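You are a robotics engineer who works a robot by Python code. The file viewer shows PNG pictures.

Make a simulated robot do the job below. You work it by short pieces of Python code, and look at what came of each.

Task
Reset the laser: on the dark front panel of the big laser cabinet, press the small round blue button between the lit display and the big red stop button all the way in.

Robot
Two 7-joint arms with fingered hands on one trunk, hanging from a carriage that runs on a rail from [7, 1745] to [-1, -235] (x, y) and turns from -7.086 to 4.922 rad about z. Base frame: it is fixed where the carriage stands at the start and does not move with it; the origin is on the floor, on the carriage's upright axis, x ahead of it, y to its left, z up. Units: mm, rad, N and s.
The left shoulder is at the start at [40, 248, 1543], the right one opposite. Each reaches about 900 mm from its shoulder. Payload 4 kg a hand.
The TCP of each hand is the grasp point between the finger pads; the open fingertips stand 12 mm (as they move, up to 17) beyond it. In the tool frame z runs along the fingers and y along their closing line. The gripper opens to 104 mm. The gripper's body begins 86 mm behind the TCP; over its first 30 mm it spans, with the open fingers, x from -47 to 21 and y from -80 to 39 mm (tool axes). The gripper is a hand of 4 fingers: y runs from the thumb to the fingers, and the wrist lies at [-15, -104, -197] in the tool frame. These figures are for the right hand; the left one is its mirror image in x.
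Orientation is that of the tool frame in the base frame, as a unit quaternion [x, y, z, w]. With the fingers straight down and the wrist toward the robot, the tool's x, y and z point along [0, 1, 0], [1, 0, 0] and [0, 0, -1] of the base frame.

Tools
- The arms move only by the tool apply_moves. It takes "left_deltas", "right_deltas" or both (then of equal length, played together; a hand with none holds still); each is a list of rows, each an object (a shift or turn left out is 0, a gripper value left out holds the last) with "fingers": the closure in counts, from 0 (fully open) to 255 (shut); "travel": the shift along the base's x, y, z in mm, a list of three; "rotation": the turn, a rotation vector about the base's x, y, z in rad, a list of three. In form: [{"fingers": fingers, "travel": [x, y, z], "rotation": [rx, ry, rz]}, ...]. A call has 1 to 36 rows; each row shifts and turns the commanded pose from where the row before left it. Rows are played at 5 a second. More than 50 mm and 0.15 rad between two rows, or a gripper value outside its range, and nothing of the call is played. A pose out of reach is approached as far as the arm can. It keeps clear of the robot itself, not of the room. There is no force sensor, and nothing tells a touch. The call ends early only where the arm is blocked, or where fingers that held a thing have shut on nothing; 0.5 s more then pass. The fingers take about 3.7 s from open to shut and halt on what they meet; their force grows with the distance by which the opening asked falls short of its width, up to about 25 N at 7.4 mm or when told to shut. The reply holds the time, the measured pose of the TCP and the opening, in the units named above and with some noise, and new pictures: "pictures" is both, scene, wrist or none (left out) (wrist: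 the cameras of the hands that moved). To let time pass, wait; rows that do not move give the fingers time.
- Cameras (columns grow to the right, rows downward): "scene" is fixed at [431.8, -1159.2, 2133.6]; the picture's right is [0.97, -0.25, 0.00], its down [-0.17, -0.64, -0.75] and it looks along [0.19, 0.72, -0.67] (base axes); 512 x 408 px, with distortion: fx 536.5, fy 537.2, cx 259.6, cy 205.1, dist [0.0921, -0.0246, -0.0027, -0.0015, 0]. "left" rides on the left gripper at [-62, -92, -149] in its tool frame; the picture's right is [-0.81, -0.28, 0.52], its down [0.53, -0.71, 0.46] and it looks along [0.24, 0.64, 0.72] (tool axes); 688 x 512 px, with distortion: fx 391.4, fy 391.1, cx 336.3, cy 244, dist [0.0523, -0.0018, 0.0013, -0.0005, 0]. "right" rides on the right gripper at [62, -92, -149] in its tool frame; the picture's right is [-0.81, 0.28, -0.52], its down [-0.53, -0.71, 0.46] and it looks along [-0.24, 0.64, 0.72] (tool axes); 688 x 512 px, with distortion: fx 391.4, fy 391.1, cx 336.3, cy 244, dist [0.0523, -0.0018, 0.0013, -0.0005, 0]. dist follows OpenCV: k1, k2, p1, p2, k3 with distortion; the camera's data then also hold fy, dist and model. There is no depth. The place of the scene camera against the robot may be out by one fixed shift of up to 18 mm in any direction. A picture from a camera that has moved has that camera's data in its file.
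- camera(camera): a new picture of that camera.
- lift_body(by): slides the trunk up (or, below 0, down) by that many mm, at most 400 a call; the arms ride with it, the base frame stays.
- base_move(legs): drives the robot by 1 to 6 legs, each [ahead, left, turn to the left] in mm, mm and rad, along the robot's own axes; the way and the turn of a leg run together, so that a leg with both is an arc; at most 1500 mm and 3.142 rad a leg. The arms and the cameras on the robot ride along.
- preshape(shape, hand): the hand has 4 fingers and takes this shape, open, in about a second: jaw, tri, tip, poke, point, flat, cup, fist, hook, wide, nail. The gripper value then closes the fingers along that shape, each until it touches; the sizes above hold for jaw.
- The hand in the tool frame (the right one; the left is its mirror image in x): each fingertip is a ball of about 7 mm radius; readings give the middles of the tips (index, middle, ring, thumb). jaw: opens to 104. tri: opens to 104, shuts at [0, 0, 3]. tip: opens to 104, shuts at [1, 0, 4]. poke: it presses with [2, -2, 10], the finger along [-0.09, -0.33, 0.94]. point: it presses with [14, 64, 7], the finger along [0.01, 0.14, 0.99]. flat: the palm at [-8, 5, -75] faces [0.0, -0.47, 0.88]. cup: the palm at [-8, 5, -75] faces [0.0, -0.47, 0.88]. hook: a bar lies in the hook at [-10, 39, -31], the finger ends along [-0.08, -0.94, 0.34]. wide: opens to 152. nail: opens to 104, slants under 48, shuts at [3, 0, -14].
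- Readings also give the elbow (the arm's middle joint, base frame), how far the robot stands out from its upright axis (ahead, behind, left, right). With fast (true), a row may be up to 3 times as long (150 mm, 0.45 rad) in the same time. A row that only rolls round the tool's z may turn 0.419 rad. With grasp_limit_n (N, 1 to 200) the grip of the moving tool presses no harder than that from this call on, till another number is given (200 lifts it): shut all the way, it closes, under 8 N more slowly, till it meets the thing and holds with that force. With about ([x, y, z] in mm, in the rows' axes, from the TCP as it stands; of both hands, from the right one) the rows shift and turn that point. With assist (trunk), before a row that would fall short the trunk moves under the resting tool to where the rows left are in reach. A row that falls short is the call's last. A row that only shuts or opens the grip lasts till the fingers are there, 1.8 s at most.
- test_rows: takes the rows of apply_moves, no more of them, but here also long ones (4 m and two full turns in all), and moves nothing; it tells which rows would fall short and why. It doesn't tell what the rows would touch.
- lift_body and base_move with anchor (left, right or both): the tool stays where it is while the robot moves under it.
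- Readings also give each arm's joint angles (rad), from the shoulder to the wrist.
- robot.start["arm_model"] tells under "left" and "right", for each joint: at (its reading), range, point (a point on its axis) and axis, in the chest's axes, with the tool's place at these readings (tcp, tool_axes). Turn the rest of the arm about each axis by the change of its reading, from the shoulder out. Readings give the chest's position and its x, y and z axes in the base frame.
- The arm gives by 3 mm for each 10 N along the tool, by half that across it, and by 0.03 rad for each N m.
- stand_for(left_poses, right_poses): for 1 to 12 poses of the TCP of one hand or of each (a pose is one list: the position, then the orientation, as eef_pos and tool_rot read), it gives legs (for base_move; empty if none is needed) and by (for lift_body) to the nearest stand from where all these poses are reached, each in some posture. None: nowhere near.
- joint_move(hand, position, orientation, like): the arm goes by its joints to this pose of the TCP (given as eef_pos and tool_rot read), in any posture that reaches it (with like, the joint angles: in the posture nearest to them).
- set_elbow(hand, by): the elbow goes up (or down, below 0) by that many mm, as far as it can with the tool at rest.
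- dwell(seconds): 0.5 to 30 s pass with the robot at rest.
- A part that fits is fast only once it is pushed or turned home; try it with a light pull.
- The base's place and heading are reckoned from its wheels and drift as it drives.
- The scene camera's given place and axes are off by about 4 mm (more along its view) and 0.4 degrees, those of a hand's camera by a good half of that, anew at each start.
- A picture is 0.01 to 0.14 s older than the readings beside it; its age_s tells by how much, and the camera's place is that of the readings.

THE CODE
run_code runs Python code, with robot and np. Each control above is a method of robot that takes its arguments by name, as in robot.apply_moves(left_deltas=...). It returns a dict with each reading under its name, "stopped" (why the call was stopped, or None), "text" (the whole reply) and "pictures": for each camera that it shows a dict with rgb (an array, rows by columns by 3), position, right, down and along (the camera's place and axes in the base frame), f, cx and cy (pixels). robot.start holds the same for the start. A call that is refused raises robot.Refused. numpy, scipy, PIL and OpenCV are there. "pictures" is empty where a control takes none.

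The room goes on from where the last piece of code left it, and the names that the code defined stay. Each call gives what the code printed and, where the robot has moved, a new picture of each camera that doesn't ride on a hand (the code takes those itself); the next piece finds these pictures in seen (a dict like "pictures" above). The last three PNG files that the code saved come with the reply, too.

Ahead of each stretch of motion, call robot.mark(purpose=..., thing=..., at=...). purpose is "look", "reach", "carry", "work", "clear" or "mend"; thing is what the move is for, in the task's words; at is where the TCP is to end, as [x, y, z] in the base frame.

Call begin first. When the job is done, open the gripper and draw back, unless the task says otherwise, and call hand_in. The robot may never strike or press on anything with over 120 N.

Request:
begin()

```text
The code runs in /workdir/runs/start0.
t: 0.0
left_eef_pos: [528.4, -42.1, 1458.6]
left_tool_rot: [0.707, 0.708, 0.0, 0.0]
left_gripper_width: 103.7
left_shape: jaw
left_fingertips: [[-5.5, 58.4, 2.9], [10.7, 58.8, 4.4], [28.2, 60.0, 0.1], [0.3, -58.9, 2.2]]
left_joint angles: [1.852, 0.305, -1.566, 1.73, -1.93, 1.524, -1.709]
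left_elbow: [348.4, 313.6, 1630.7]
right_eef_pos: [415.3, -481.1, 1467.3]
right_tool_rot: [0.707, 0.707, -0.001, 0.001]
right_gripper_width: 103.9
right_shape: jaw
right_fingertips: [[6.5, 58.2, 3.1], [-10.9, 59.0, 3.8], [-28.7, 58.9, -0.4], [0.0, -58.7, 2.2]]
right_joint angles: [0.173, 1.005, 0.597, 2.11, 1.157, -1.857, 0.183]
right_elbow: [92.3, -532.6, 1390.6]
trunk travel left (down, up): [-665.0, 98.0]
robot x, y, heading: [-0.3, -0.9, 0.003]
stands out: [605.0, 94.0, 372.0, 604.0]
chest position: [0.6, 0.1, 1541.0]
chest axes: [[1.0, 0.0, 0.0], [0.0, 1.0, 0.0], [0.0, 0.0, 1.0]]
at 0 s; pictures: scene
```

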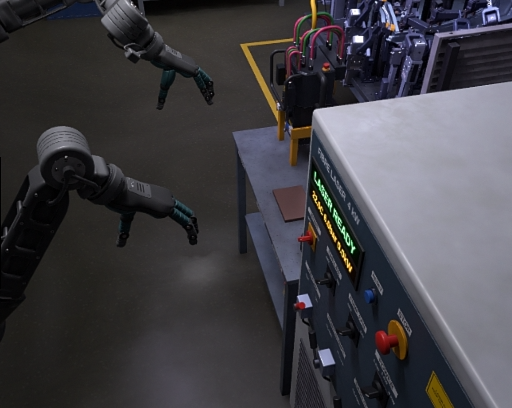

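```python
from PIL import Image
import cv2, json
print(robot.start.keys())
print(robot.start['text'])
pics={}
for c in ['scene','left','right']:
    r=robot.camera(camera=c)
    p=r['pictures'][c]; pics[c]=p
    print(c,{k:v for k,v in p.items() if k!='rgb'})
    im=Image.fromarray(p['rgb'])
    if c=='scene': im=im.resize((1536,1224),Image.LANCZOS)
    im.save(f'{c}.png')
print(robot.start['arm_model'])
```

```text
dict_keys(['stopped', 'text', 't', 'left_eef_pos', 'left_tool_rot', 'left_gripper_width', 'left_shape', 'left_fingertips', 'left_joint angles', 'left_elbow', 'right_eef_pos', 'right_tool_rot', 'right_gripper_width', 'right_shape', 'right_fingertips', 'right_joint angles', 'right_elbow', 'trunk travel left (down, up)', 'robot x, y, heading', 'stands out', 'chest position', 'chest axes', 'pictures', 'arm_model'])
t: 0.0
left_eef_pos: [528.4, -42.1, 1458.6]
left_tool_rot: [0.707, 0.708, 0.0, 0.0]
left_gripper_width: 103.7
left_shape: jaw
left_fingertips: [[-5.5, 58.4, 2.9], [10.7, 58.8, 4.4], [28.2, 60.0, 0.1], [0.3, -58.9, 2.2]]
left_joint angles: [1.852, 0.305, -1.566, 1.73, -1.93, 1.524, -1.709]
left_elbow: [348.4, 313.6, 1630.7]
right_eef_pos: [415.3, -481.1, 1467.3]
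right_tool_rot: [0.707, 0.707, -0.001, 0.001]
right_gripper_width: 103.9
right_shape: jaw
right_fingertips: [[6.5, 58.2, 3.1], [-10.9, 59.0, 3.8], [-28.7, 58.9, -0.4], [0.0, -58.7, 2.2]]
right_joint angles: [0.173, 1.005, 0.597, 2.11, 1.157, -1.857, 0.183]
right_elbow: [92.3, -532.6, 1390.6]
trunk travel left (down, up): [-665.0, 98.0]
robot x, y, heading: [-0.3, -0.9, 0.003]
stands out: [605.0, 94.0, 372.0, 604.0]
chest position: [0.6, 0.1, 1541.0]
chest axes: [[1.0, 0.0, 0.0], [0.0, 1.0, 0.0], [0.0, 0.0, 1.0]]
scene {'position': array([  431.8, -1159.2,  2133.6]), 'right': array([ 0.9683, -0.2496,  0.    ]), 'down': array([-0.1661, -0.6441, -0.7467]), 'along': array([ 0.1864,  0.7231, -0.6652]), 'f': 536.5, 'cx': 259.6, 'cy': 205.1, 'fy': 537.2, 'dist': array([ 0.0921, -0.0246, -0.0027, -0.0015,  0.    ]), 'model': 'radial', 'age_s': 0.022}
left {'position': array([ 436.1, -102.6, 1609.1]), 'right': array([-0.2738, -0.811 , -0.517 ]), 'down': array([-0.7138,  0.5316, -0.4559]), 'along': array([ 0.6446,  0.2442, -0.7245]), 'f': 391.4, 'cx': 336.3, 'cy': 244.0, 'fy': 391.1, 'dist': array([ 0.0523, -0.0018,  0.0013, -0.0005,  0.    ]), 'model': 'radial', 'age_s': 0.031}
right {'position': array([ 323.9, -419.7, 1616.5]), 'right': array([ 0.2769, -0.8085,  0.5191]), 'down': array([-0.7118, -0.5355, -0.4544]), 'along': array([ 0.6454, -0.2438, -0.7239]), 'f': 391.4, 'cx': 336.3, 'cy': 244.0, 'fy': 391.1, 'dist': array([ 0.0523, -0.0018,  0.0013, -0.0005,  0.    ]), 'model': 'radial', 'age_s': 0.034}
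{'left': {'at': [1.85249, 0.30491, -1.56626, 1.72892, -1.93033, 1.52297, -1.70955], 'range': [[-1.15192, 2.96706], [-0.40143, 2.56563], [-2.56563, 2.56563], [0.03491, 2.51327], [-2.86234, 2.86234], [-2.00713, 2.00713], [-3.00197, 3.00197]], 'point': [[40.0, 176.5, 0.0], [40.0, 248.3, 0.0], [129.2, 277.5, 25.8], [346.1, 316.4, 88.8], [391.0, 209.6, 102.3], [424.3, -26.9, 113.1], [457.4, -26.9, 69.1]], 'axis': [[0.0, -1.0, 0.0], [-0.278, 0.0, 0.9606], [-0.9162, -0.3003, -0.2652], [0.2793, -0.0043, -0.9602], [-0.1393, 0.9892, -0.045], [0.7911, 0.1385, 0.5959], [-0.6017, 0.0, 0.7988]], 'slides': [False, False, False, False, False, False, False], 'tcp': [528.7, -41.9, -84.2], 'tool_axes': [[-0.0001, 1.0, -0.0001], [1.0, 0.0001, -0.0002], [-0.0002, -0.0001, -1.0]]}, 'right': {'at': [0.17226, 1.00601, 0.59655, 2.1101, 1.15698, -1.85773, 0.18378], 'range': [[-1.15192, 2.96706], [-0.40143, 2.56563], [-2.56563, 2.56563], [0.03491, 2.51327], [-2.86234, 2.86234], [-2.00713, 2.00713], [-3.00197, 3.00197]], 'point': [[40.0, -176.5, 0.0], [40.0, -248.3, 0.0], [48.9, -330.5, -51.3], [92.3, -531.6, -152.3], [171.9, -538.9, -67.4], [311.1, -496.9, 122.3], [344.2, -496.9, 78.4]], 'axis': [[0.0, -1.0, 0.0], [-0.9852, 0.0, -0.1714], [0.0917, -0.8447, -0.5273], [-0.6732, -0.4428, 0.5922], [0.5825, 0.1758, 0.7936], [0.1462, -0.9831, 0.1104], [0.602, -0.0001, -0.7985]], 'slides': [False, False, False, False, False, False, False], 'tcp': [415.6, -481.9, -74.9], 'tool_axes': [[-0.0003, 1.0, -0.0003], [1.0, 0.0003, 0.0002], [0.0002, -0.0003, -1.0]]}}
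at 0 s; pictures: scene.png, left.png, right.png
```

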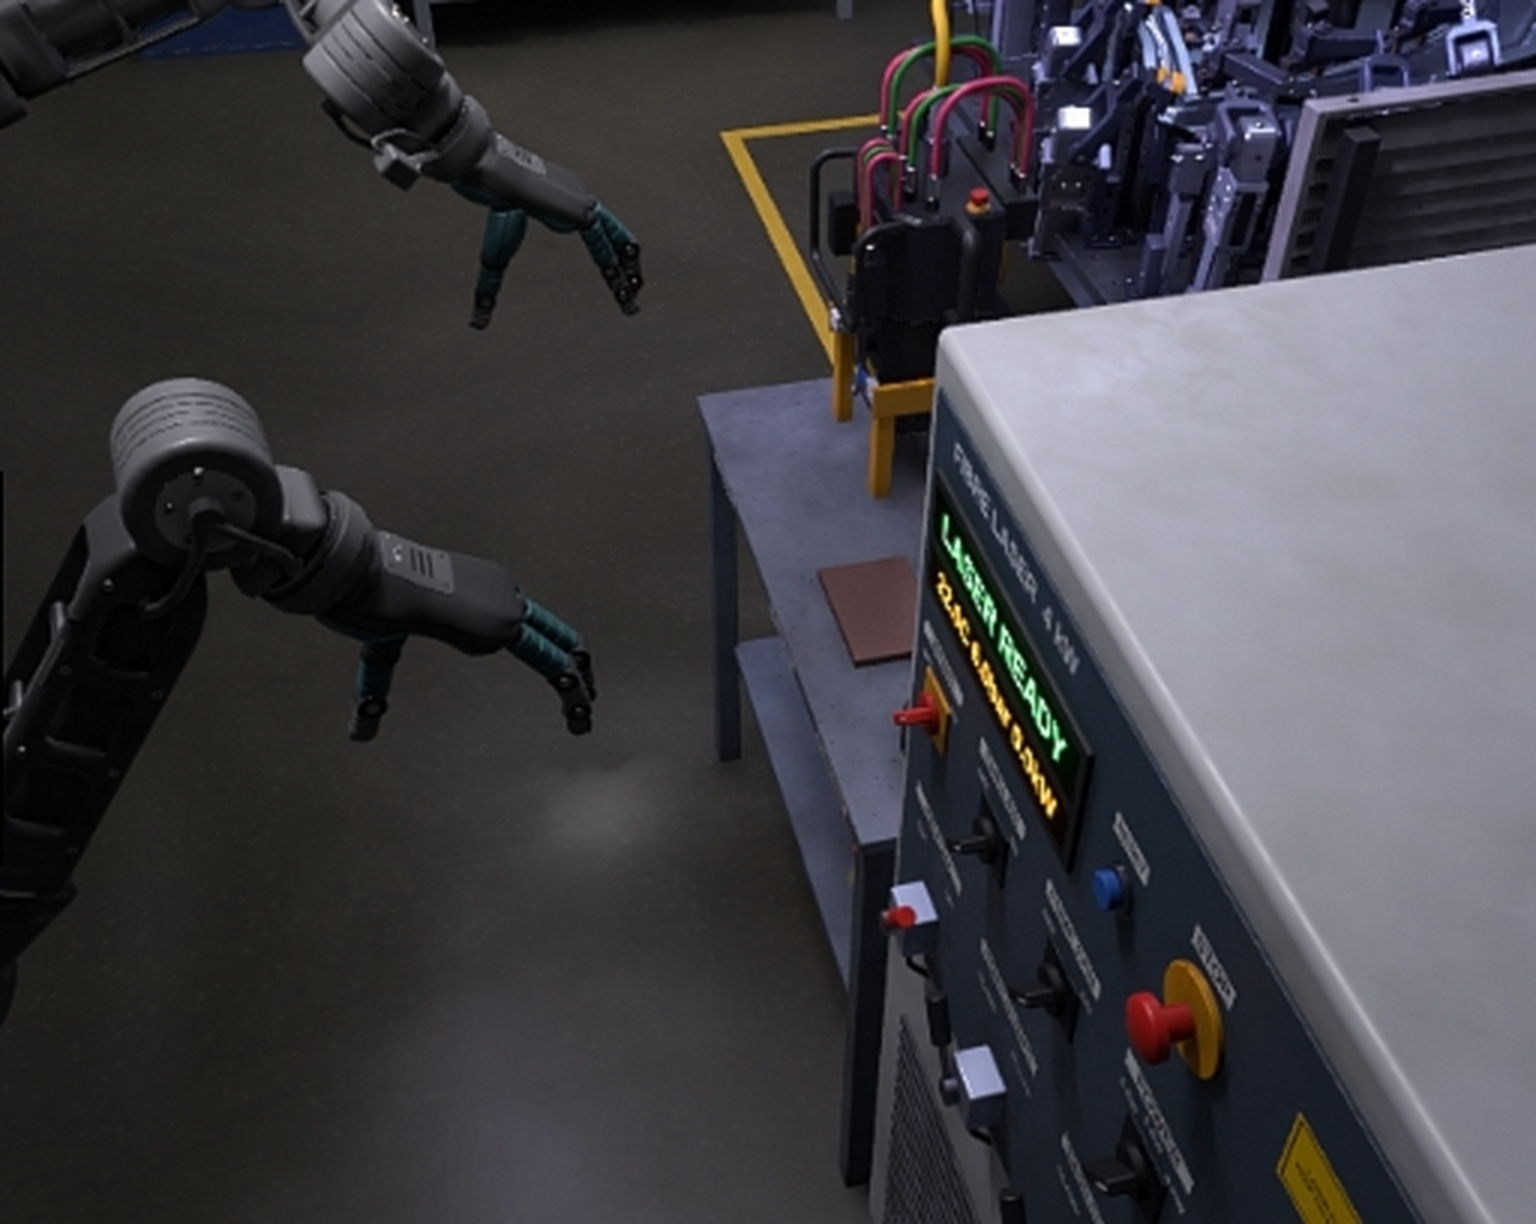

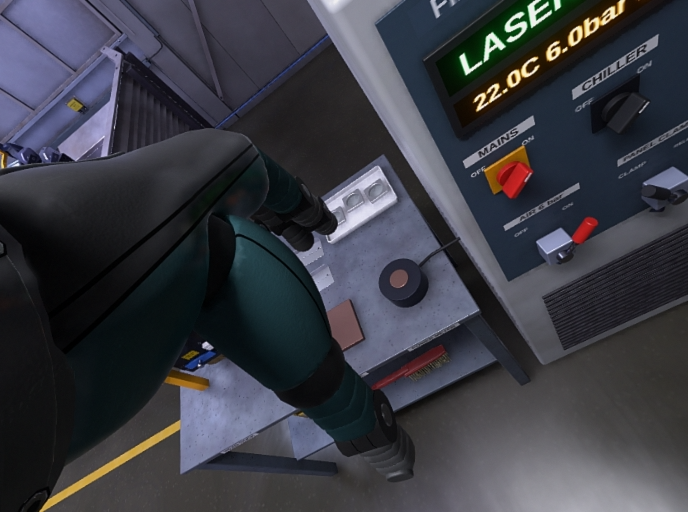

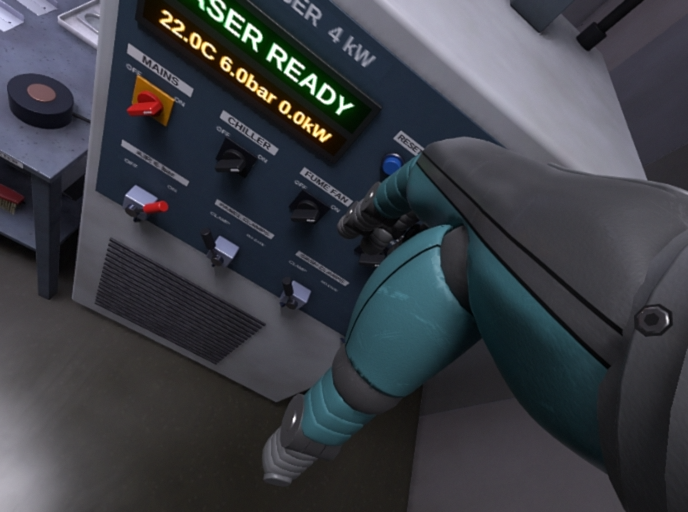

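```python
def crop(p,x0,y0,x1,y1,s,name,grid=10):
    im=Image.fromarray(p['rgb'][y0:y1,x0:x1]).resize(((x1-x0)*s,(y1-y0)*s),Image.BICUBIC)
    a=np.array(im)
    for x in range((x0//grid+1)*grid,x1,grid):
        X=int((x-x0+0.5)*s); cv2.line(a,(X,0),(X,8),(255,255,0),1); cv2.putText(a,str(x),(X-12,20),0,0.35,(255,255,0),1)
    for y in range((y0//grid+1)*grid,y1,grid):
        Y=int((y-y0+0.5)*s); cv2.line(a,(0,Y),(8,Y),(255,255,0),1); cv2.putText(a,str(y),(10,Y+4),0,0.35,(255,255,0),1)
    Image.fromarray(a).save(name)
def K(p): return np.array([[p['f'],0,p['cx']],[0,p.get('fy',p['f']),p['cy']],[0,0,1.]])
def Rm(p): return np.array([p['right'],p['down'],p['along']]).T
def ray(p,u,v):
    x=cv2.undistortPoints(np.array([[[u,v]]],float),K(p),np.array(p['dist'],float))[0,0]
    d=Rm(p)@np.array([x[0],x[1],1]); return np.array(p['position'],float),d/np.linalg.norm(d)
def proj(p,P):
    q=(np.atleast_2d(P)-p['position'])@Rm(p)
    return cv2.projectPoints(q.astype(float),np.zeros(3),np.zeros(3),K(p),np.array(p['dist'],float))[0][:,0]
def tri(obs):
    A=np.zeros((3,3));b=np.zeros(3);rs=[]
    for p,u,v in obs:
        o,d=ray(p,u,v);M=np.eye(3)-np.outer(d,d);A+=M;b+=M@o;rs.append((o,M))
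    P=np.linalg.solve(A,b)
    return P,[round(float(np.linalg.norm(M@(P-o))),1) for o,M in rs]
crop(pics['scene'],280,130,440,400,5,'a.png')
crop(pics['right'],100,0,440,330,4,'b.png',20)
crop(pics['left'],400,0,688,300,4,'c.png',20)
print(tri([(pics['scene'],368,296),(pics['right'],391,165)]))
```

```text
(array([ 804.71624244, -562.44822906, 1293.66267101]), [2.5, 2.5])
at 0 s; pictures: a.png, b.png, c.png
```

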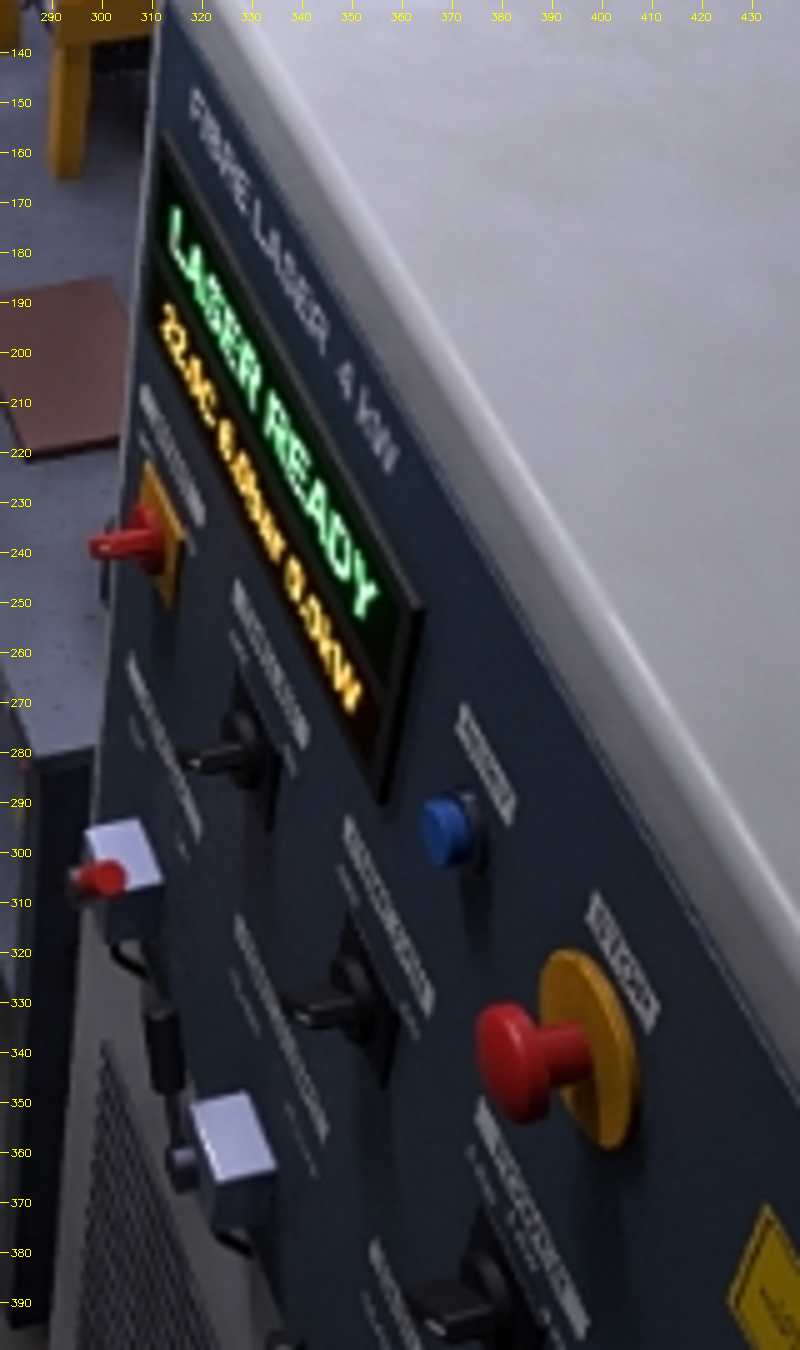

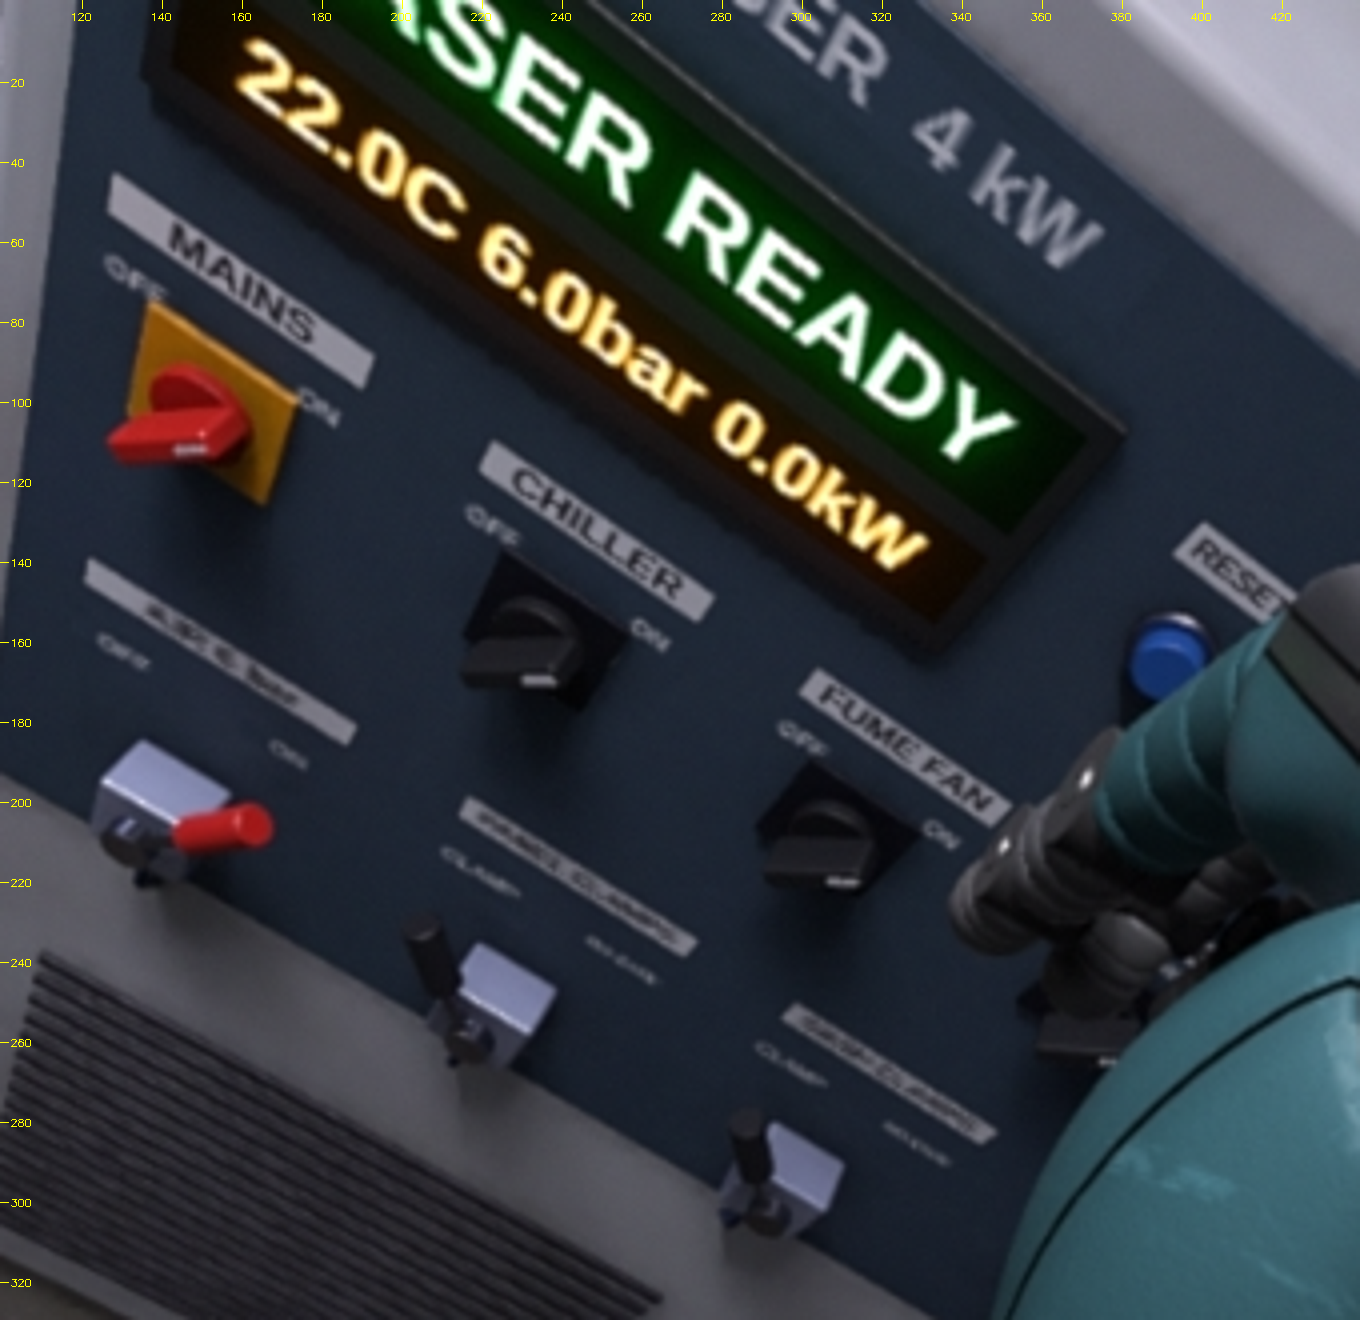

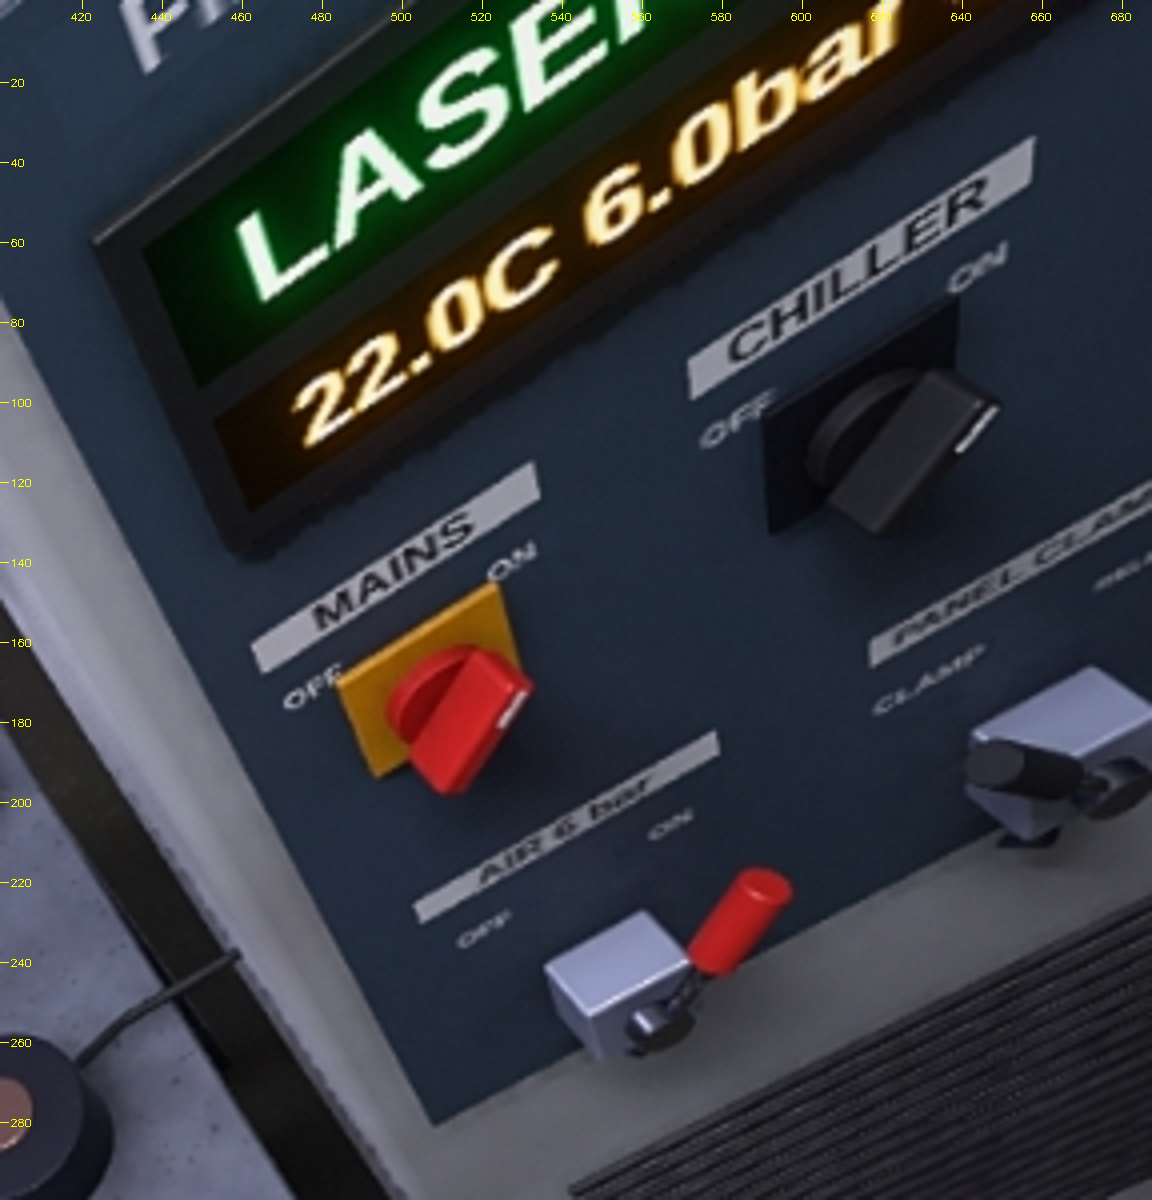

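```python
Rr=lambda X,Y:(pics['right'],100+X/4-.5,Y/4-.5)
Ll=lambda X,Y:(pics['left'],400+X/4-.5,Y/4-.5)
Ss=lambda X,Y:(pics['scene'],280+X/5-.5,130+Y/5-.5)
pairs=[((113,172),(250,644)),((375,356),(533,461)),((364,390),(540,497)),((107,210),(262,675)),
((491,440),(688,361)),((715,598),(1035,136)),((699,622),(1032,180)),((478,468),(691,401)),
((88,558),(414,906)),((357,727),(716,731)),((349,745),(719,753)),((84,580),(421,924)),((467,797),(870,641)),((459,815),(870,667))]
np.set_printoptions(precision=3,suppress=True)
Ps=[]
for a,b in pairs:
    P,e=tri([Rr(*a),Ll(*b)]);print(P,e);Ps.append(P)
Ps=np.array(Ps);c=Ps.mean(0);print(c,np.linalg.svd(Ps-c)[2][2])
print('scene-right')
for a,b in [((491,440),(236,578)),((715,598),(310,728)),((699,622),(305,750)),((816,668),(347,815)),((1013,806),(435,995)),((993,827),(430,1018)),((1203,522),(463,703)),((1173,551),(457,727)),((1163,672),(436,834)),((375,356),(206,505))]:
    print(tri([Rr(*a),Ss(*b)]))
# top edge direction of cabinet from the scene camera (horizontal line)
def onz(p,u,v,z):
    o,d=ray(p,u,v);return o+d*(z-o[2])/d[2]
a=onz(*Ss(170,25),1430);b=onz(*Ss(800,1108),1430);print(a,b,(a-b)/np.linalg.norm(a-b))
```

```text
[ 809.846 -169.549 1187.384] [2.5, 2.5]
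[ 809.881 -268.725 1187.384] [1.9, 1.9]
[ 810.554 -268.759 1169.801] [2.0, 2.0]
[ 810.676 -168.974 1169.93 ] [2.3, 2.3]
[ 808.417 -317.327 1188.229] [2.0, 2.0]
[ 809.062 -416.746 1187.404] [1.7, 1.7]
[ 808.411 -416.647 1172.543] [1.7, 1.7]
[ 808.504 -316.921 1172.072] [1.7, 1.7]
[ 810.293 -184.131  991.411] [1.9, 1.9]
[ 811.193 -313.552  990.246] [1.6, 1.6]
[ 811.057 -313.47   975.011] [1.4, 1.4]
[ 810.803 -183.917  975.284] [1.8, 1.8]
[ 808.808 -371.757  993.894] [2.1, 2.1]
[ 809.895 -372.323  976.274] [1.6, 1.6]
[ 809.814 -291.628 1095.49 ] [-1.     0.006 -0.005]
scene-right
(array([ 818.637, -312.692, 1180.966]), [4.0, 4.0])
(array([ 817.495, -414.004, 1182.912]), [4.5, 4.5])
(array([ 816.628, -413.981, 1167.872]), [4.4, 4.4])
(array([ 816.809, -463.515, 1182.1  ]), [2.8, 2.8])
(array([ 815.508, -563.88 , 1184.168]), [3.2, 3.2])
(array([ 815.184, -564.179, 1168.192]), [3.4, 3.4])
(array([ 816.899, -538.793, 1340.083]), [2.7, 2.7])
(array([ 816.851, -537.938, 1324.54 ]), [3.0, 3.0])
(array([ 801.521, -562.754, 1292.65 ]), [3.5, 3.5])
(array([ 820.467, -262.526, 1181.31 ]), [5.2, 5.2])
[ 810.25  -188.945 1430.   ] [ 807.581 -779.351 1430.   ] [0.005 1.    0.   ]
at 0 s; pictures: none, as the robot has not moved
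```

```python
from scipy.spatial.transform import Rotation as Ro, Slerp
def onx(p,u,v,x):
    o,d=ray(p,u,v);return o+d*(x-o[0])/d[0]
B=onx(*Rr(1163,672),795);print(B)
print('estop (scene frame)',onx(*Ss(588,1050),813),onx(*Ss(500,1066),770), 'button',onx(*Ss(436,834),801.5))
st=robot.start
p0=np.array(st['right_eef_pos']);R0=Ro.from_quat(st['right_tool_rot'])
tip=np.array([2,-2,10.]);fd=np.array([-0.09,-0.33,0.94])
Rb=Ro.from_matrix(np.array([[0,1,0],[0,0,1],[1,0,0]]).T)
for roll in [0,30,45,60,90]:
  for tilt in [0,10,19]:
    R=Ro.from_rotvec([np.radians(roll),0,0])*Rb*Ro.from_rotvec([-np.radians(tilt),0,0])
    tgt=B+[12,0,0]-R.apply(tip)
    rows=[{'travel':list(tgt-[100,0,0]-p0),'rotation':list((R*R0.inv()).as_rotvec())},{'travel':[100,0,0]}]
    r=robot.test_rows(right_deltas=rows)
    print(roll,tilt,R.apply(fd),'wrist',tgt+R.apply([-15,-104,-197]),r['text'][:400])
```

```text
[ 795.    -563.168 1293.558]
estop (scene frame) [ 813.    -672.3   1304.908] [ 770.    -684.471 1327.924] button [ 801.5   -564.274 1299.449]
0 0 [ 0.94 -0.09 -0.33] wrist [ 600.    -580.168 1191.558] right hand would fall short: row 2 (row 2: the arm is stretched; short by 83.0 mm and 0.0 rad; the last pose is in reach with the trunk moved by -200.0 mm; with assist the robot looks for a place from which the rows are in reach)
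right fingertips at the last pose, as now bent (base frame): [[800.0, -560.0, 1354.0], [801.0, -577.0, 1355.0], [797.0, -594.0, 1355.0], [799.0, -566.0, 1237.0]]
0 10 [ 0.983 -0.09  -0.162] wrist [ 620.857 -580.168 1157.162] right hand would fall short: row 1, 2 (row 1: the arm is stretched; short by 12.0 mm and 0.052 rad; the last pose is in reach with the trunk moved by -300.0 mm; with assist the robot looks for a place from which the rows are in reach)
right fingertips at the last pose, as now bent (base frame): [[790.0, -560.0, 1352.0], [791.0, -577.0, 1353.0], [787.0, -594.0, 1352.0], [809.0, -566.0, 1236.0]]
0 19 [ 0.996 -0.09  -0.006] wrist [ 644.486 -580.168 1129.722] right hand would fall short: row 1, 2 (row 1: the arm is stretched; short by 26.0 mm and 0.14 rad; no clear posture reaches the last pose from here; with assist the robot looks for a place from which the rows are in reach)
right fingertips at the last pose, as now bent (base frame): [[781.0, -560.0, 1348.0], [782.0, -577.0, 1350.0], [778.0, -594.0, 1348.0], [818.0, -566.0, 1237.0]]
30 0 [ 0.94   0.087 -0.331] wrist [ 600.    -526.89  1196.723] right hand would fall short: row 2 (row 2: the arm is stretched; short by 47.0 mm and 0.0 rad; the last pose is in reach with the trunk moved by -100.0 mm; with assist the robot looks for a place from which the rows are in reach)
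right fingertips at the last pose, as now bent (base frame): [[800.0, -590.0, 1348.0], [801.0, -606.0, 1340.0], [797.0, -620.0, 1332.0], [799.0, -537.0, 1244.0]]
30 10 [ 0.983  0.003 -0.185] wrist [ 620.857 -509.692 1166.936] right hand would fall short: row 2 (row 2: the arm is stretched; short by 77.0 mm and 0.0 rad; the last pose is in reach with the trunk moved by -150.0 mm; with assist the robot looks for a place from which the rows are in reach)
right fingertips at the last pose, as now bent (base frame): [[790.0, -589.0, 1346.0], [791.0, -605.0, 1339.0], [787.0, -619.0, 1330.0], [809.0, -537.0, 1243.0]]
30 19 [ 0.996 -0.075 -0.05 ] wrist [ 644.486 -495.972 1143.172] right hand would fall short: row 1, 2 (row 1: the arm is stretched; short by 6.0 mm and 0.035 rad; the last pose is in reach with the trunk moved by -250.0 mm; with assist the robot looks for a place from which the rows are in reach)
right fingertips at the last pose, as now bent (base frame): [[781.0, -588.0, 1343.0], [782.0, -603.0, 1336.0], [778.0, -617.0, 1326.0], [818.0, -537.0, 1244.0]]
45 0 [ 0.94   0.17  -0.297] wrist [ 600.    -503.064 1209.412] right hand would fall short: row 2 (row 2: the arm is stretched; short by 23.0 mm and 0.0 rad; the last pose is in reach with the trunk moved by -50.0 mm; with assist the robot looks for a place from which the rows are in reach)
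right fingertips at the last pose, as now bent (base frame): [[800.0, -604.0, 1339.0], [801.0, -616.0, 1328.0], [797.0, -628.0, 1316.0], [799.0, -525.0, 1252.0]]
45 10 [ 0.983  0.051 -0.178] wrist [ 620.857 -478.742 1185.091] right hand would fall short: row 2 (row 2: the arm is stretched; short by 51.0 mm and 0.0 rad; the last pose is in reach with the trunk moved by -100.0 mm; with assist the robot looks for a place from which the rows are in reach)
right fingertips at the last pose, as now bent (base frame): [[790.0, -602.0, 1338.0], [791.0, -615.0, 1327.0], [787.0, -626.0, 1314.0], [809.0, -525.0, 1252.0]]
45 19 [ 0.996 -0.059 -0.068] wrist [ 644.486 -459.339 1165.688] right hand would fall short: row 2 (row 2: the arm is stretched; short by 81.0 mm and 0.0 rad; the last pose is in reach with the trunk moved by -150.0 mm; with assist the robot looks for a place from which the rows are in reach)
right fingertips at the last pose, as now bent (base frame): [[781.0, -600.0, 1335.0], [782.0, -613.0, 1324.0], [778.0, -624.0, 1311.0], [818.0, -525.0, 1253.0]]
60 0 [ 0.94   0.241 -0.243] wrist [ 600.    -483.333 1227.836] right hand would fall short: row 2 (row 2: the arm is stretched; short by 7.0 mm and 0.0 rad; the last pose is in reach with the trunk moved by -150.0 mm; with assist the robot looks for a place from which the rows are in reach)
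right fingertips at the last pose, as now bent (base frame): [[800.0, -614.0, 1327.0], [801.0, -623.0, 1313.0], [797.0, -632.0, 1298.0], [799.0, -516.0, 1264.0]]
60 10 [ 0.983  0.095 -0.159] wrist [ 620.857 -453.546 1210.638] right hand would fall short: row 2 (row 2: the arm is stretched; short by 27.0 mm and 0.0 rad; the last pose is in reach with the trunk moved by -50.0 mm; with assist the robot looks for a place from which the rows are in reach)
right fingertips at the last pose, as now bent (base frame): [[790.0, -612.0, 1326.0], [791.0, -622.0, 1312.0], [787.0, -630.0, 1297.0], [809.0, -515.0, 1263.0]]
60 19 [ 0.996 -0.04  -0.081] wrist [ 644.486 -429.782 1196.918] right hand would fall short: row 2 (row 2: the arm is stretched; short by 51.0 mm and 0.0 rad; the last pose is in reach with the trunk moved by -100.0 mm; with assist the robot looks for a place from which the rows are in reach)
right fingertips at the last pose, as now bent (base frame): [[781.0, -609.0, 1325.0], [782.0, -619.0, 1311.0], [778.0, -626.0, 1295.0], [818.0, -516.0, 1264.0]]
90 0 [ 0.94  0.33 -0.09] wrist [ 600.    -461.168 1276.558] every row is in reach
right fingertips at the last pose, as now bent (base frame): [[800.0, -624.0, 1298.0], [801.0, -625.0, 1281.0], [797.0, -625.0, 1264.0], [799.0, -507.0, 1292.0]]
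90 10 [ 0.983  0.162 -0.09 ] wrist [ 620.857 -426.772 1276.558] every row is in reach
right fingertips at the last pose, as now bent (base frame): [[790.0, -622.0, 1298.0], [791.0, -623.0, 1281.0], [787.0, -622.0, 1264.0], [809.0, -506.0, 1292.0]]
90 19 [ 0.996  0.006 -0.09 ] wrist [ 644.486 -399.332 1276.558] right hand would fall short: row 2 (row 2: joint 7 at its end (1 is at the shoulder); short by 82.0 mm and 0.0 rad; another posture of the arm reaches the last pose; with assist the robot looks for a place from which the rows are in reach)
right fingertips at the last pose, as now bent (base frame): [[781.0, -618.0, 1298.0], [782.0, -620.0, 1281.0], [778.0, -618.0, 1264.0], [818.0, -507.0, 1292.0]
at 0 s; pictures: scene
```

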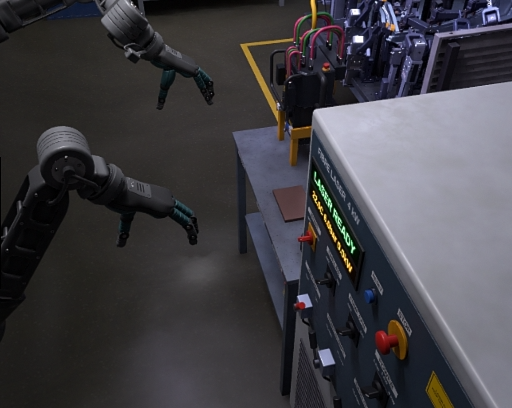

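```python
for roll,tilt in [(75,5),(80,5),(80,8),(85,8),(90,5),(90,8),(90,10)]:
    R=Ro.from_rotvec([np.radians(roll),0,0])*Rb*Ro.from_rotvec([-np.radians(tilt),0,0])
    tgt=B-R.apply(tip)
    rows=[{'travel':list(tgt-[100,0,0]-p0),'rotation':list((R*R0.inv()).as_rotvec())},{'travel':[115,0,0]},{'travel':[10,0,0]},{'travel':[10,0,0]},{'travel':[10,0,0]}]
    r=robot.test_rows(right_deltas=rows)
    print(roll,tilt,R.apply(fd),r['text'][:130].split('\n')[0])
robot.mark(purpose='reach',thing='small round blue button',at=[785,-563,1294])
r=robot.preshape(shape='poke',hand='right');print(r['text'])
r=robot.camera(camera='right');pr0=r['pictures']['right'];Image.fromarray(pr0['rgb']).resize((1376,1024),Image.BICUBIC).save('r0.png')
```

```text
75 5 [ 0.965  0.215 -0.151] right hand would fall short: row 3, 4, 5 (row 3: the arm is stretched; short by 9.0 mm and 0.0 rad; the last pose is in reach with
80 5 [ 0.965  0.227 -0.131] right hand would fall short: row 4, 5 (row 4: the arm is stretched; short by 12.0 mm and 0.0 rad; the last pose is in reach with t
80 8 [ 0.977  0.177 -0.123] right hand would fall short: row 3, 4, 5 (row 3: the arm is stretched; short by 7.0 mm and 0.0 rad; the last pose is in reach with
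85 8 [ 0.977  0.187 -0.107] right hand would fall short: row 4, 5 (row 4: the arm is stretched; short by 8.0 mm and 0.0 rad; the last pose is in reach with th
90 5 [ 0.965  0.247 -0.09 ] right hand would fall short: row 5 (row 5: the arm is stretched; short by 9.0 mm and 0.0 rad; the last pose is in reach with the t
90 8 [ 0.977  0.196 -0.09 ] right hand would fall short: row 5 (row 5: the arm is stretched; short by 12.0 mm and 0.0 rad; the last pose is in reach with the 
90 10 [ 0.983  0.162 -0.09 ] right hand would fall short: row 4, 5 (row 4: the arm is stretched; short by 5.0 mm and 0.0 rad; the last pose is in reach with th
t: 1.6
left_eef_pos: [528.4, -42.1, 1458.6]
left_tool_rot: [0.707, 0.708, 0.0, 0.0]
left_gripper_width: 103.7
left_shape: jaw
left_fingertips: [[-5.5, 58.4, 2.9], [10.7, 58.8, 4.4], [28.2, 60.0, 0.1], [0.3, -58.9, 2.2]]
left_joint angles: [1.852, 0.305, -1.566, 1.73, -1.93, 1.524, -1.71]
left_elbow: [348.4, 313.6, 1630.7]
right_eef_pos: [415.2, -481.2, 1467.3]
right_tool_rot: [0.707, 0.707, -0.001, 0.001]
right_gripper_width: 0.0
right_shape: poke
right_fingertips: [[1.4, 4.9, 4.5], [-8.8, -4.0, -45.5], [-25.2, -6.2, -53.6], [12.2, 1.7, -36.8]]
right_joint angles: [0.173, 1.005, 0.597, 2.11, 1.157, -1.857, 0.183]
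right_elbow: [92.3, -532.6, 1390.6]
trunk travel left (down, up): [-665.0, 98.0]
robot x, y, heading: [-0.3, -0.9, 0.003]
stands out: [605.0, 94.0, 372.0, 604.0]
chest position: [0.6, 0.1, 1541.0]
chest axes: [[1.0, 0.0, 0.0], [0.0, 1.0, 0.0], [0.0, 0.0, 1.0]]
at 2 s; pictures: scene, r0.png
```

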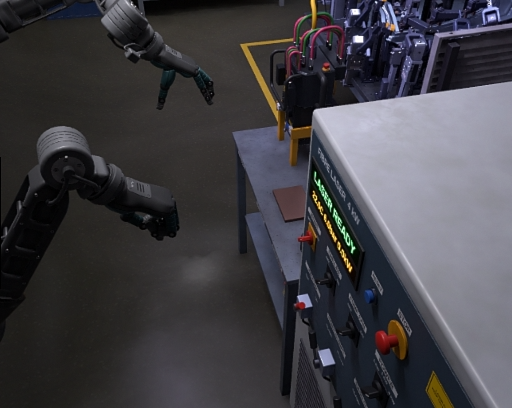

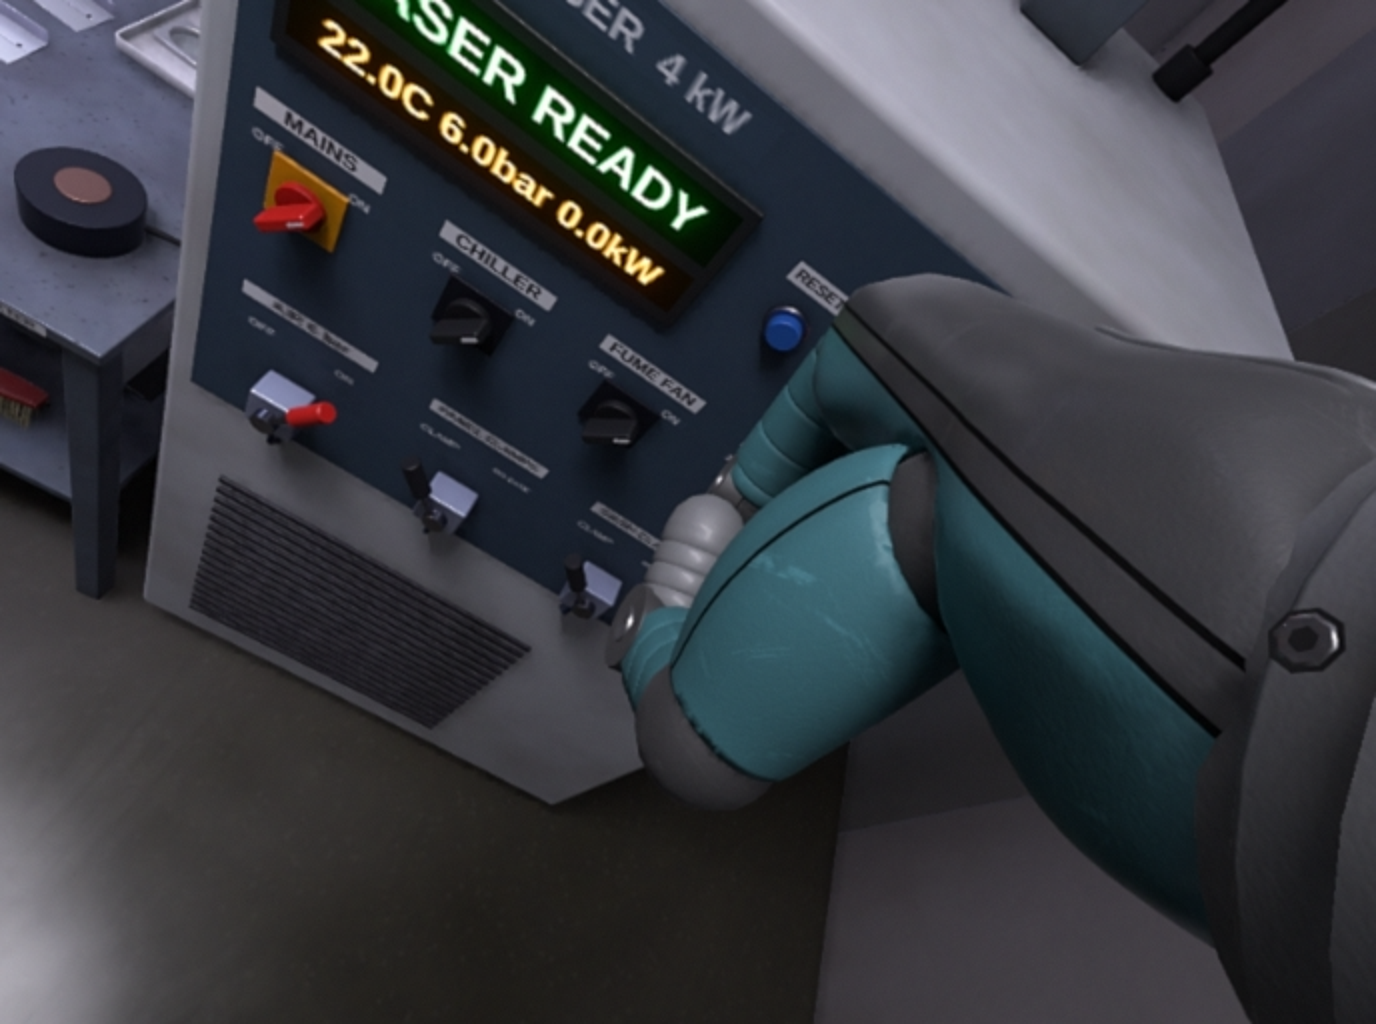

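```python
Rp=Ro.from_rotvec([np.radians(90),0,0])*Rb*Ro.from_rotvec([-np.radians(8),0,0])
tip=np.array([1.7,0.5,10.5])
def path(pa,Ra,pb,Rb_,n):
    t=np.linspace(0,1,n+1); v=np.minimum(1,np.minimum((t[:-1]+.5/n)/.2,(1-t[:-1]-.5/n)/.25)); s=v/v.sum()
    rv=(Rb_*Ra.inv()).as_rotvec()
    return [{'travel':[float(x) for x in (pb-pa)*k],'rotation':[float(x) for x in rv*k]} for k in s]
pa=np.array(r['right_eef_pos']) if 'right_eef_pos' in r else p0
Ra=Ro.from_quat(r['right_tool_rot']) if 'right_tool_rot' in r else R0
B=np.array([795,-563,1296.])
pre=B-[55,0,0]-Rp.apply(tip)
rows=path(pa,Ra,pre,Rp,21)
print(pre,max(np.linalg.norm(x['rotation']) for x in rows))
t=robot.test_rows(right_deltas=rows+[{'travel':[40,0,0]},{'travel':[20,0,0]},{'travel':[15,0,0]}]);print(t['text'])
if 'every row is in reach' in t['text']:
    robot.mark(purpose='reach',thing='small round blue button',at=[float(x) for x in pre])
    r=robot.apply_moves(right_deltas=rows,pictures='both');print(r['text'])
    pr1=r['pictures']['right'];ps1=r['pictures']['scene']
    Image.fromarray(pr1['rgb']).resize((1376,1024),Image.BICUBIC).save('r1.png')
    crop(ps1,270,230,430,370,7,'s1.png')
```

```text
[ 729.672 -561.044 1294.3  ] 0.13375410827426623
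every row is in reach
right fingertips at the last pose, as now bent (base frame): [[809.0, -567.0, 1296.0], [761.0, -552.0, 1286.0], [753.0, -548.0, 1270.0], [768.0, -558.0, 1306.0]]
t: 6.1
left_eef_pos: [528.5, -42.1, 1458.6]
left_tool_rot: [0.707, 0.708, 0.0, 0.0]
left_gripper_width: 103.7
left_shape: jaw
left_fingertips: [[-5.5, 58.4, 2.9], [10.7, 58.8, 4.4], [28.2, 60.0, 0.1], [0.3, -58.9, 2.2]]
left_joint angles: [1.854, 0.305, -1.566, 1.728, -1.93, 1.524, -1.71]
left_elbow: [348.4, 313.6, 1630.7]
right_eef_pos: [729.5, -560.9, 1294.1]
right_tool_rot: [0.704, -0.047, 0.707, 0.049]
right_gripper_width: 0.0
right_shape: poke
right_fingertips: [[2.2, -1.0, 3.1], [-9.4, -4.3, -47.2], [-25.2, -7.4, -55.3], [5.2, -3.5, -41.3]]
right_joint angles: [0.775, -0.201, 1.012, 1.15, -0.209, 0.073, 1.045]
right_elbow: [278.6, -207.7, 1320.2]
right joints allow a turn about the tool's z of: [3.665, -1.745]
trunk travel left (down, up): [-665.0, 98.0]
robot x, y, heading: [-0.3, -0.9, 0.003]
stands out: [741.0, 94.0, 372.0, 600.0]
chest position: [0.7, 0.1, 1540.5]
chest axes: [[1.0, 0.0, 0.0001], [0.0, 1.0, 0.0], [-0.0001, 0.0, 1.0]]
at 6 s; pictures: scene, r1.png, s1.png
```

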